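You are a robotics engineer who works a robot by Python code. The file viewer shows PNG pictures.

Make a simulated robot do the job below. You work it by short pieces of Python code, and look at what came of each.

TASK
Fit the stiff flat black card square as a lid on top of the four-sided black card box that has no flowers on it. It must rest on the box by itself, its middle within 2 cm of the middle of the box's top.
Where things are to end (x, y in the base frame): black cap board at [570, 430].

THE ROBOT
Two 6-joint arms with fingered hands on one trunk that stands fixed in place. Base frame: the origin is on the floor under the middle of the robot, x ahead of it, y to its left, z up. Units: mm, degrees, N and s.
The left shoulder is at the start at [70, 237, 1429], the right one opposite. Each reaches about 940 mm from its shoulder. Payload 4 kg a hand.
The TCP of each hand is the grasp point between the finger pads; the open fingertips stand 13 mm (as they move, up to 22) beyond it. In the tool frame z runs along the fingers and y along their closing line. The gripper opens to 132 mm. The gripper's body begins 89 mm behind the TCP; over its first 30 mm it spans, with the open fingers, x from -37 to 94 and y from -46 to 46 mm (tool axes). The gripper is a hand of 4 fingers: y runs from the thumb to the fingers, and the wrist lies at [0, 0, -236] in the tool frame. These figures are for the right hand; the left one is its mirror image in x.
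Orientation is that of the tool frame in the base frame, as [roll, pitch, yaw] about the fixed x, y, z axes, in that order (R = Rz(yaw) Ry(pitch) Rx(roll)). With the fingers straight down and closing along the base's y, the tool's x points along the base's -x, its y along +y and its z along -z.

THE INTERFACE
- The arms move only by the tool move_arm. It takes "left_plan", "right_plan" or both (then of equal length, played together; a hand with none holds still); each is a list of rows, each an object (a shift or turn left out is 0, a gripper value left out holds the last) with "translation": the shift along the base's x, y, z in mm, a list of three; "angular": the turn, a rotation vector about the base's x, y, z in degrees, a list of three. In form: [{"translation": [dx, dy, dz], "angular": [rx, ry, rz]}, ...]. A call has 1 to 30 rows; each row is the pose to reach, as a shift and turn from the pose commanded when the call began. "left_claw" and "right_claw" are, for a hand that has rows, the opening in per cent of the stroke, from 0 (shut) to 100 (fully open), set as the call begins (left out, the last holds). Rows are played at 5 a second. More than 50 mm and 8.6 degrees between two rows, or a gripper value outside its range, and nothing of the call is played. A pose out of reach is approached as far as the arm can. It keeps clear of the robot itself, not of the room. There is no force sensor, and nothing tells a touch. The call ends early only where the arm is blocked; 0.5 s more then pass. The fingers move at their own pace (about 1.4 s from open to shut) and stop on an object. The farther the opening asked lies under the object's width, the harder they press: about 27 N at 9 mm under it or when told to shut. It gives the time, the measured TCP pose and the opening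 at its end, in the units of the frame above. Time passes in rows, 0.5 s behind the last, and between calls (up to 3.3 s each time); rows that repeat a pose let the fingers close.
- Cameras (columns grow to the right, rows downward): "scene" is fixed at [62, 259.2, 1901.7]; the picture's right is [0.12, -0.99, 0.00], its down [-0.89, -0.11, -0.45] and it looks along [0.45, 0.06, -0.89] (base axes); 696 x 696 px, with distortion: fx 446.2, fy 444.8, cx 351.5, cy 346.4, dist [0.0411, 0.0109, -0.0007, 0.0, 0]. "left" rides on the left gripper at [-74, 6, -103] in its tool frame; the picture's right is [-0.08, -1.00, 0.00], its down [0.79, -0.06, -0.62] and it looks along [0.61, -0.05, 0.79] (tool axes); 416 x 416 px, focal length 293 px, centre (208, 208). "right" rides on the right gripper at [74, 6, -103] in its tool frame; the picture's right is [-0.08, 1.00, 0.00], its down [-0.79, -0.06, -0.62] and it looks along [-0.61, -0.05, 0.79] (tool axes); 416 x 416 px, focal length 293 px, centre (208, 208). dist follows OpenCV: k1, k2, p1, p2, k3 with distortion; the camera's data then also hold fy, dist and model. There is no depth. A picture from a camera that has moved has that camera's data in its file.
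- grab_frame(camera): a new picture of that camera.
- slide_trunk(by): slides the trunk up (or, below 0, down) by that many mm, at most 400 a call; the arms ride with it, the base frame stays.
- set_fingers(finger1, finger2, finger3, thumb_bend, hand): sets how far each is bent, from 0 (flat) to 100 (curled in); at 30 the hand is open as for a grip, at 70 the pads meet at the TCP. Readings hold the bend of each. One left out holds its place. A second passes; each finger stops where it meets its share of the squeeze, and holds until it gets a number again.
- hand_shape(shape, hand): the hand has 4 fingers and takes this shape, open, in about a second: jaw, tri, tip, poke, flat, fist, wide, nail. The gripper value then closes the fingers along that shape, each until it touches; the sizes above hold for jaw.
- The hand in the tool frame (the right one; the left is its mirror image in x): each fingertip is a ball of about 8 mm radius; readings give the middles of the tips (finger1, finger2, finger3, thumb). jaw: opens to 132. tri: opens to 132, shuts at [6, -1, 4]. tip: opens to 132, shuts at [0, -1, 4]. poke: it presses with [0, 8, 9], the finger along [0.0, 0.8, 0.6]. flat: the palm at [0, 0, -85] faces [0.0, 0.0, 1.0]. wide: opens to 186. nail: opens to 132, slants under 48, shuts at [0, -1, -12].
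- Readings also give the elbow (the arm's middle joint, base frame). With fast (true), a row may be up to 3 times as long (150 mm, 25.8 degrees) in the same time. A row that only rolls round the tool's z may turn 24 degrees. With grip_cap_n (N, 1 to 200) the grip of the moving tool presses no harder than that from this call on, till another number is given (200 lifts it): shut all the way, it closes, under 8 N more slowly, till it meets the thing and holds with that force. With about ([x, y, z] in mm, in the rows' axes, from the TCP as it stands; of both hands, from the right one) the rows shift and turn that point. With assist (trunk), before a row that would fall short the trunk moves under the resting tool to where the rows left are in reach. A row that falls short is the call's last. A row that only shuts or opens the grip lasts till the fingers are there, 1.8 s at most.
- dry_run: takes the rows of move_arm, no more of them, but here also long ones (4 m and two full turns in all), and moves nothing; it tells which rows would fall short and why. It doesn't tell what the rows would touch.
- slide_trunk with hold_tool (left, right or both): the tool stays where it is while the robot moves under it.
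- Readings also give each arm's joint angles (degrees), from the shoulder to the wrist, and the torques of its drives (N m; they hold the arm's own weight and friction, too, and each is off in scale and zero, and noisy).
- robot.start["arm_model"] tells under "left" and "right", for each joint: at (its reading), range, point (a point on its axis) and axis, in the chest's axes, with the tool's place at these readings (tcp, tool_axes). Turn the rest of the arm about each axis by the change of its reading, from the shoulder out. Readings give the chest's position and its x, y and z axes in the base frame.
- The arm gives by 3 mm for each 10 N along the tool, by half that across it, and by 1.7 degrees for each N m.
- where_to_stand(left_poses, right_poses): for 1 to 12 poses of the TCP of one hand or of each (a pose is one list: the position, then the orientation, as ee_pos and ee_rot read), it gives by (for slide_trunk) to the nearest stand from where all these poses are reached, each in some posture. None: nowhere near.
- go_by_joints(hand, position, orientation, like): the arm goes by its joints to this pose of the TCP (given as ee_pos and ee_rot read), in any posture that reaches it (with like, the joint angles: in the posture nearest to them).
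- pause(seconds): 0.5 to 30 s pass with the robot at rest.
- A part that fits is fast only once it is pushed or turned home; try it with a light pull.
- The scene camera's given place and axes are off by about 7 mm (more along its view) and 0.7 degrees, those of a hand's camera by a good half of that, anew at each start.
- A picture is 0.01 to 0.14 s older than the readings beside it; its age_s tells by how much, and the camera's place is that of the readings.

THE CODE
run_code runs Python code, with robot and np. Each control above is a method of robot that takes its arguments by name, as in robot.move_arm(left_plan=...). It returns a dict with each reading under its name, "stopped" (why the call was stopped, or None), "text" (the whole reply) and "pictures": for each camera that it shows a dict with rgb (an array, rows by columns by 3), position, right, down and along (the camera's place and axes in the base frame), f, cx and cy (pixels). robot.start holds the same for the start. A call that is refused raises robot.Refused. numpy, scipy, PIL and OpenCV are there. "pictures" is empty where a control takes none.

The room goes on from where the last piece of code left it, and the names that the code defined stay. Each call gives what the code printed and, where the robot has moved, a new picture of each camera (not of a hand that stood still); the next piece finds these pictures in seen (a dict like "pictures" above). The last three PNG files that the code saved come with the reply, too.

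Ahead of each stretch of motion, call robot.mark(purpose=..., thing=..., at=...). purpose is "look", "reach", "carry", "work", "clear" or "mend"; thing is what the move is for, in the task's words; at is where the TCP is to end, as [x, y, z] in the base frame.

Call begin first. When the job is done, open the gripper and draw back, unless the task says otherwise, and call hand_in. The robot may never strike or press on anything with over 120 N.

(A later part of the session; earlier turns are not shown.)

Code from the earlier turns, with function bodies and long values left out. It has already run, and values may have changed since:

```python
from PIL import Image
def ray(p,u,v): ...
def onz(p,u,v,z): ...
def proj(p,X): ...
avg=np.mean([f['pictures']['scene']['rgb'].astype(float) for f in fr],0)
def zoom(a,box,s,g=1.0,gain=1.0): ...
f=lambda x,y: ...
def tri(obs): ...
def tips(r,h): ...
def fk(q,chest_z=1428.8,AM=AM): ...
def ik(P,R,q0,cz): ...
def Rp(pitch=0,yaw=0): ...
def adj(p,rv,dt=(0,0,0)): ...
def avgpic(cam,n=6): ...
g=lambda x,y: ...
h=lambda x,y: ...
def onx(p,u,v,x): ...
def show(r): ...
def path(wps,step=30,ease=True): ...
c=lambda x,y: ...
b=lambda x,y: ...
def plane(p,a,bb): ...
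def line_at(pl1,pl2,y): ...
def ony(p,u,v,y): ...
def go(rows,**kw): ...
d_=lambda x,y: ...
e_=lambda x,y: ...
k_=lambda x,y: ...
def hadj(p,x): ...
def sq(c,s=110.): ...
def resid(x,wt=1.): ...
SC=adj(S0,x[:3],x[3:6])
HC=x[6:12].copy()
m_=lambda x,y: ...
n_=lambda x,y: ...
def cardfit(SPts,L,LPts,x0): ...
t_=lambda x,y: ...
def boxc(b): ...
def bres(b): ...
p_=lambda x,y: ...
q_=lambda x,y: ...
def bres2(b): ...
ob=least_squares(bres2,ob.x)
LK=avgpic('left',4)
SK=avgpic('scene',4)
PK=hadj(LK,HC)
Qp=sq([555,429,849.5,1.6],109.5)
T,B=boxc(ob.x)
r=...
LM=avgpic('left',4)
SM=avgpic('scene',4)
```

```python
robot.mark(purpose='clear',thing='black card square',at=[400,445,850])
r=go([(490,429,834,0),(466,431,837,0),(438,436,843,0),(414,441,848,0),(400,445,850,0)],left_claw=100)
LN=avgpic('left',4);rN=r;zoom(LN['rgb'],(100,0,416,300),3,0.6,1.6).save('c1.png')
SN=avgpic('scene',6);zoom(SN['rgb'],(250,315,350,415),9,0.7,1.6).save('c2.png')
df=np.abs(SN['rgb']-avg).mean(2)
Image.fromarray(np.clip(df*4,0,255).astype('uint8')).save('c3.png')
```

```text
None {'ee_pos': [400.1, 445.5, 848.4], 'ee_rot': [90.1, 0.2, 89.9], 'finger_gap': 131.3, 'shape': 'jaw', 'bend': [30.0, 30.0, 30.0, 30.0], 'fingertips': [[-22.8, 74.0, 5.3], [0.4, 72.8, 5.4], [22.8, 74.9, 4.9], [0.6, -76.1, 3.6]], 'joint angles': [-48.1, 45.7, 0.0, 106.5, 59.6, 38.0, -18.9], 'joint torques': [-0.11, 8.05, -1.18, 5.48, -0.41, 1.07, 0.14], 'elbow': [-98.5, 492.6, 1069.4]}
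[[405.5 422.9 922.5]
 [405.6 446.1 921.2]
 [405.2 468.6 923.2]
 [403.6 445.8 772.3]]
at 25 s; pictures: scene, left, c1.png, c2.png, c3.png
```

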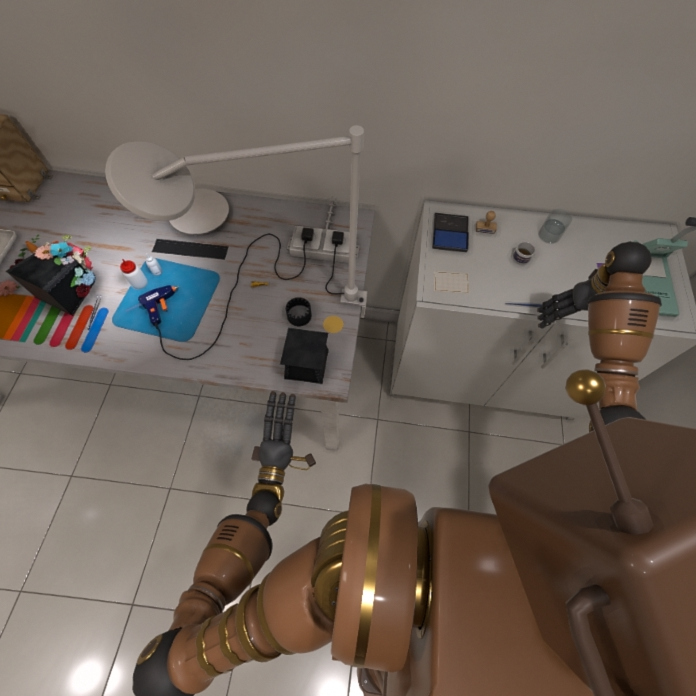

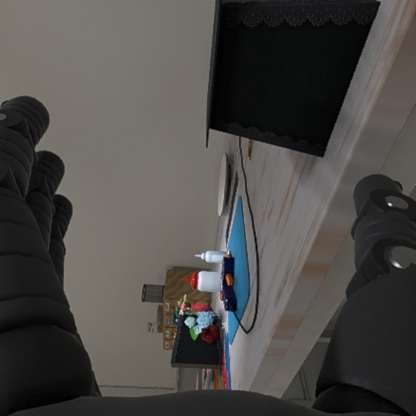

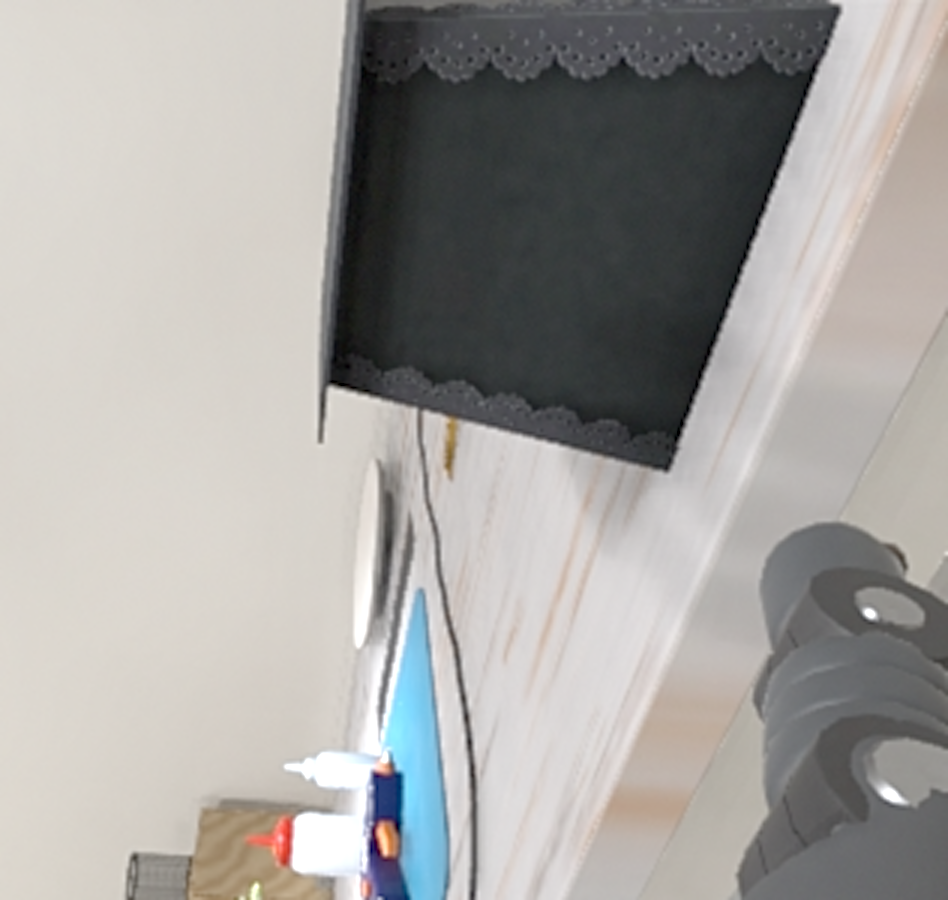

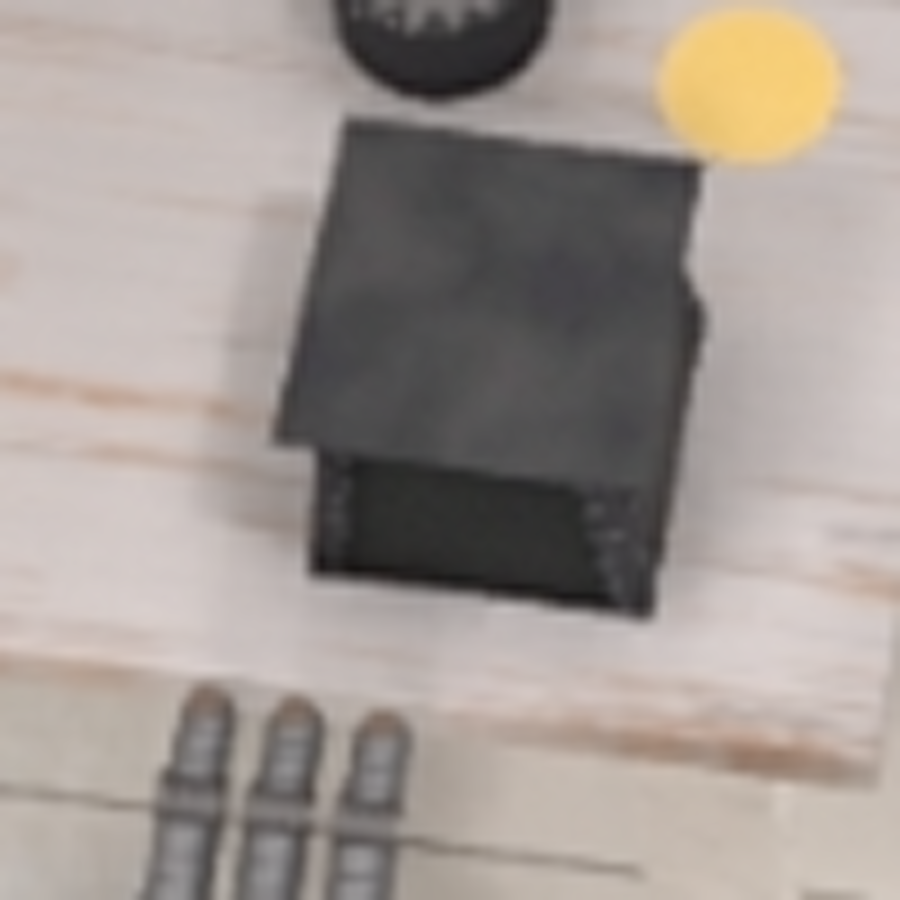

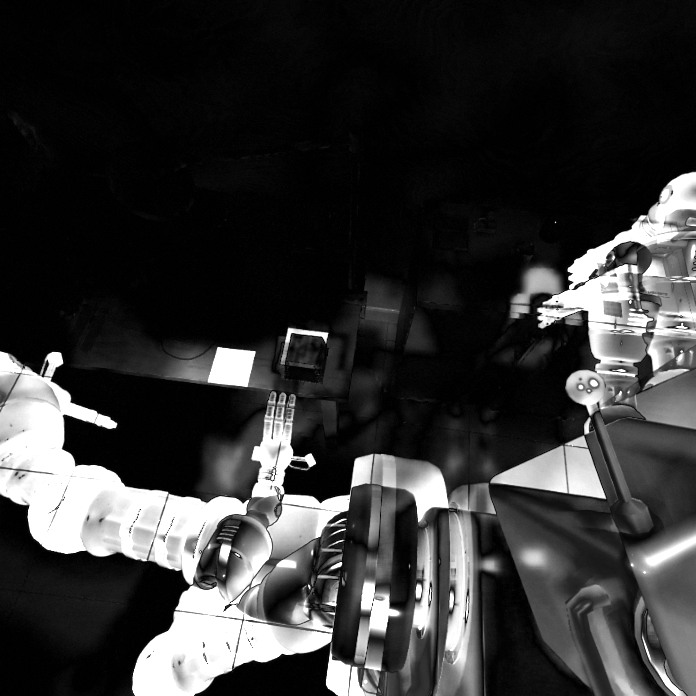

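```python
C=np.array([onz(SC,*q_(*u),850) for u in [(343,116),(703,160),(650,490),(272,442)]])
print(C.round(1),C.mean(0).round(1),'offset',(C.mean(0)[:2]-ob.x[:2]).round(1))
```

```text
[[625.8 483.5 850. ]
 [626.3 374.  850. ]
 [516.9 372.1 850. ]
 [516.7 482.4 850. ]] [571.4 428.  850. ] offset [ 1.1 -1.5]
at 25 s; pictures: none, as the robot has not moved
```

Request:
hand_in()

```text
Handed in.
```

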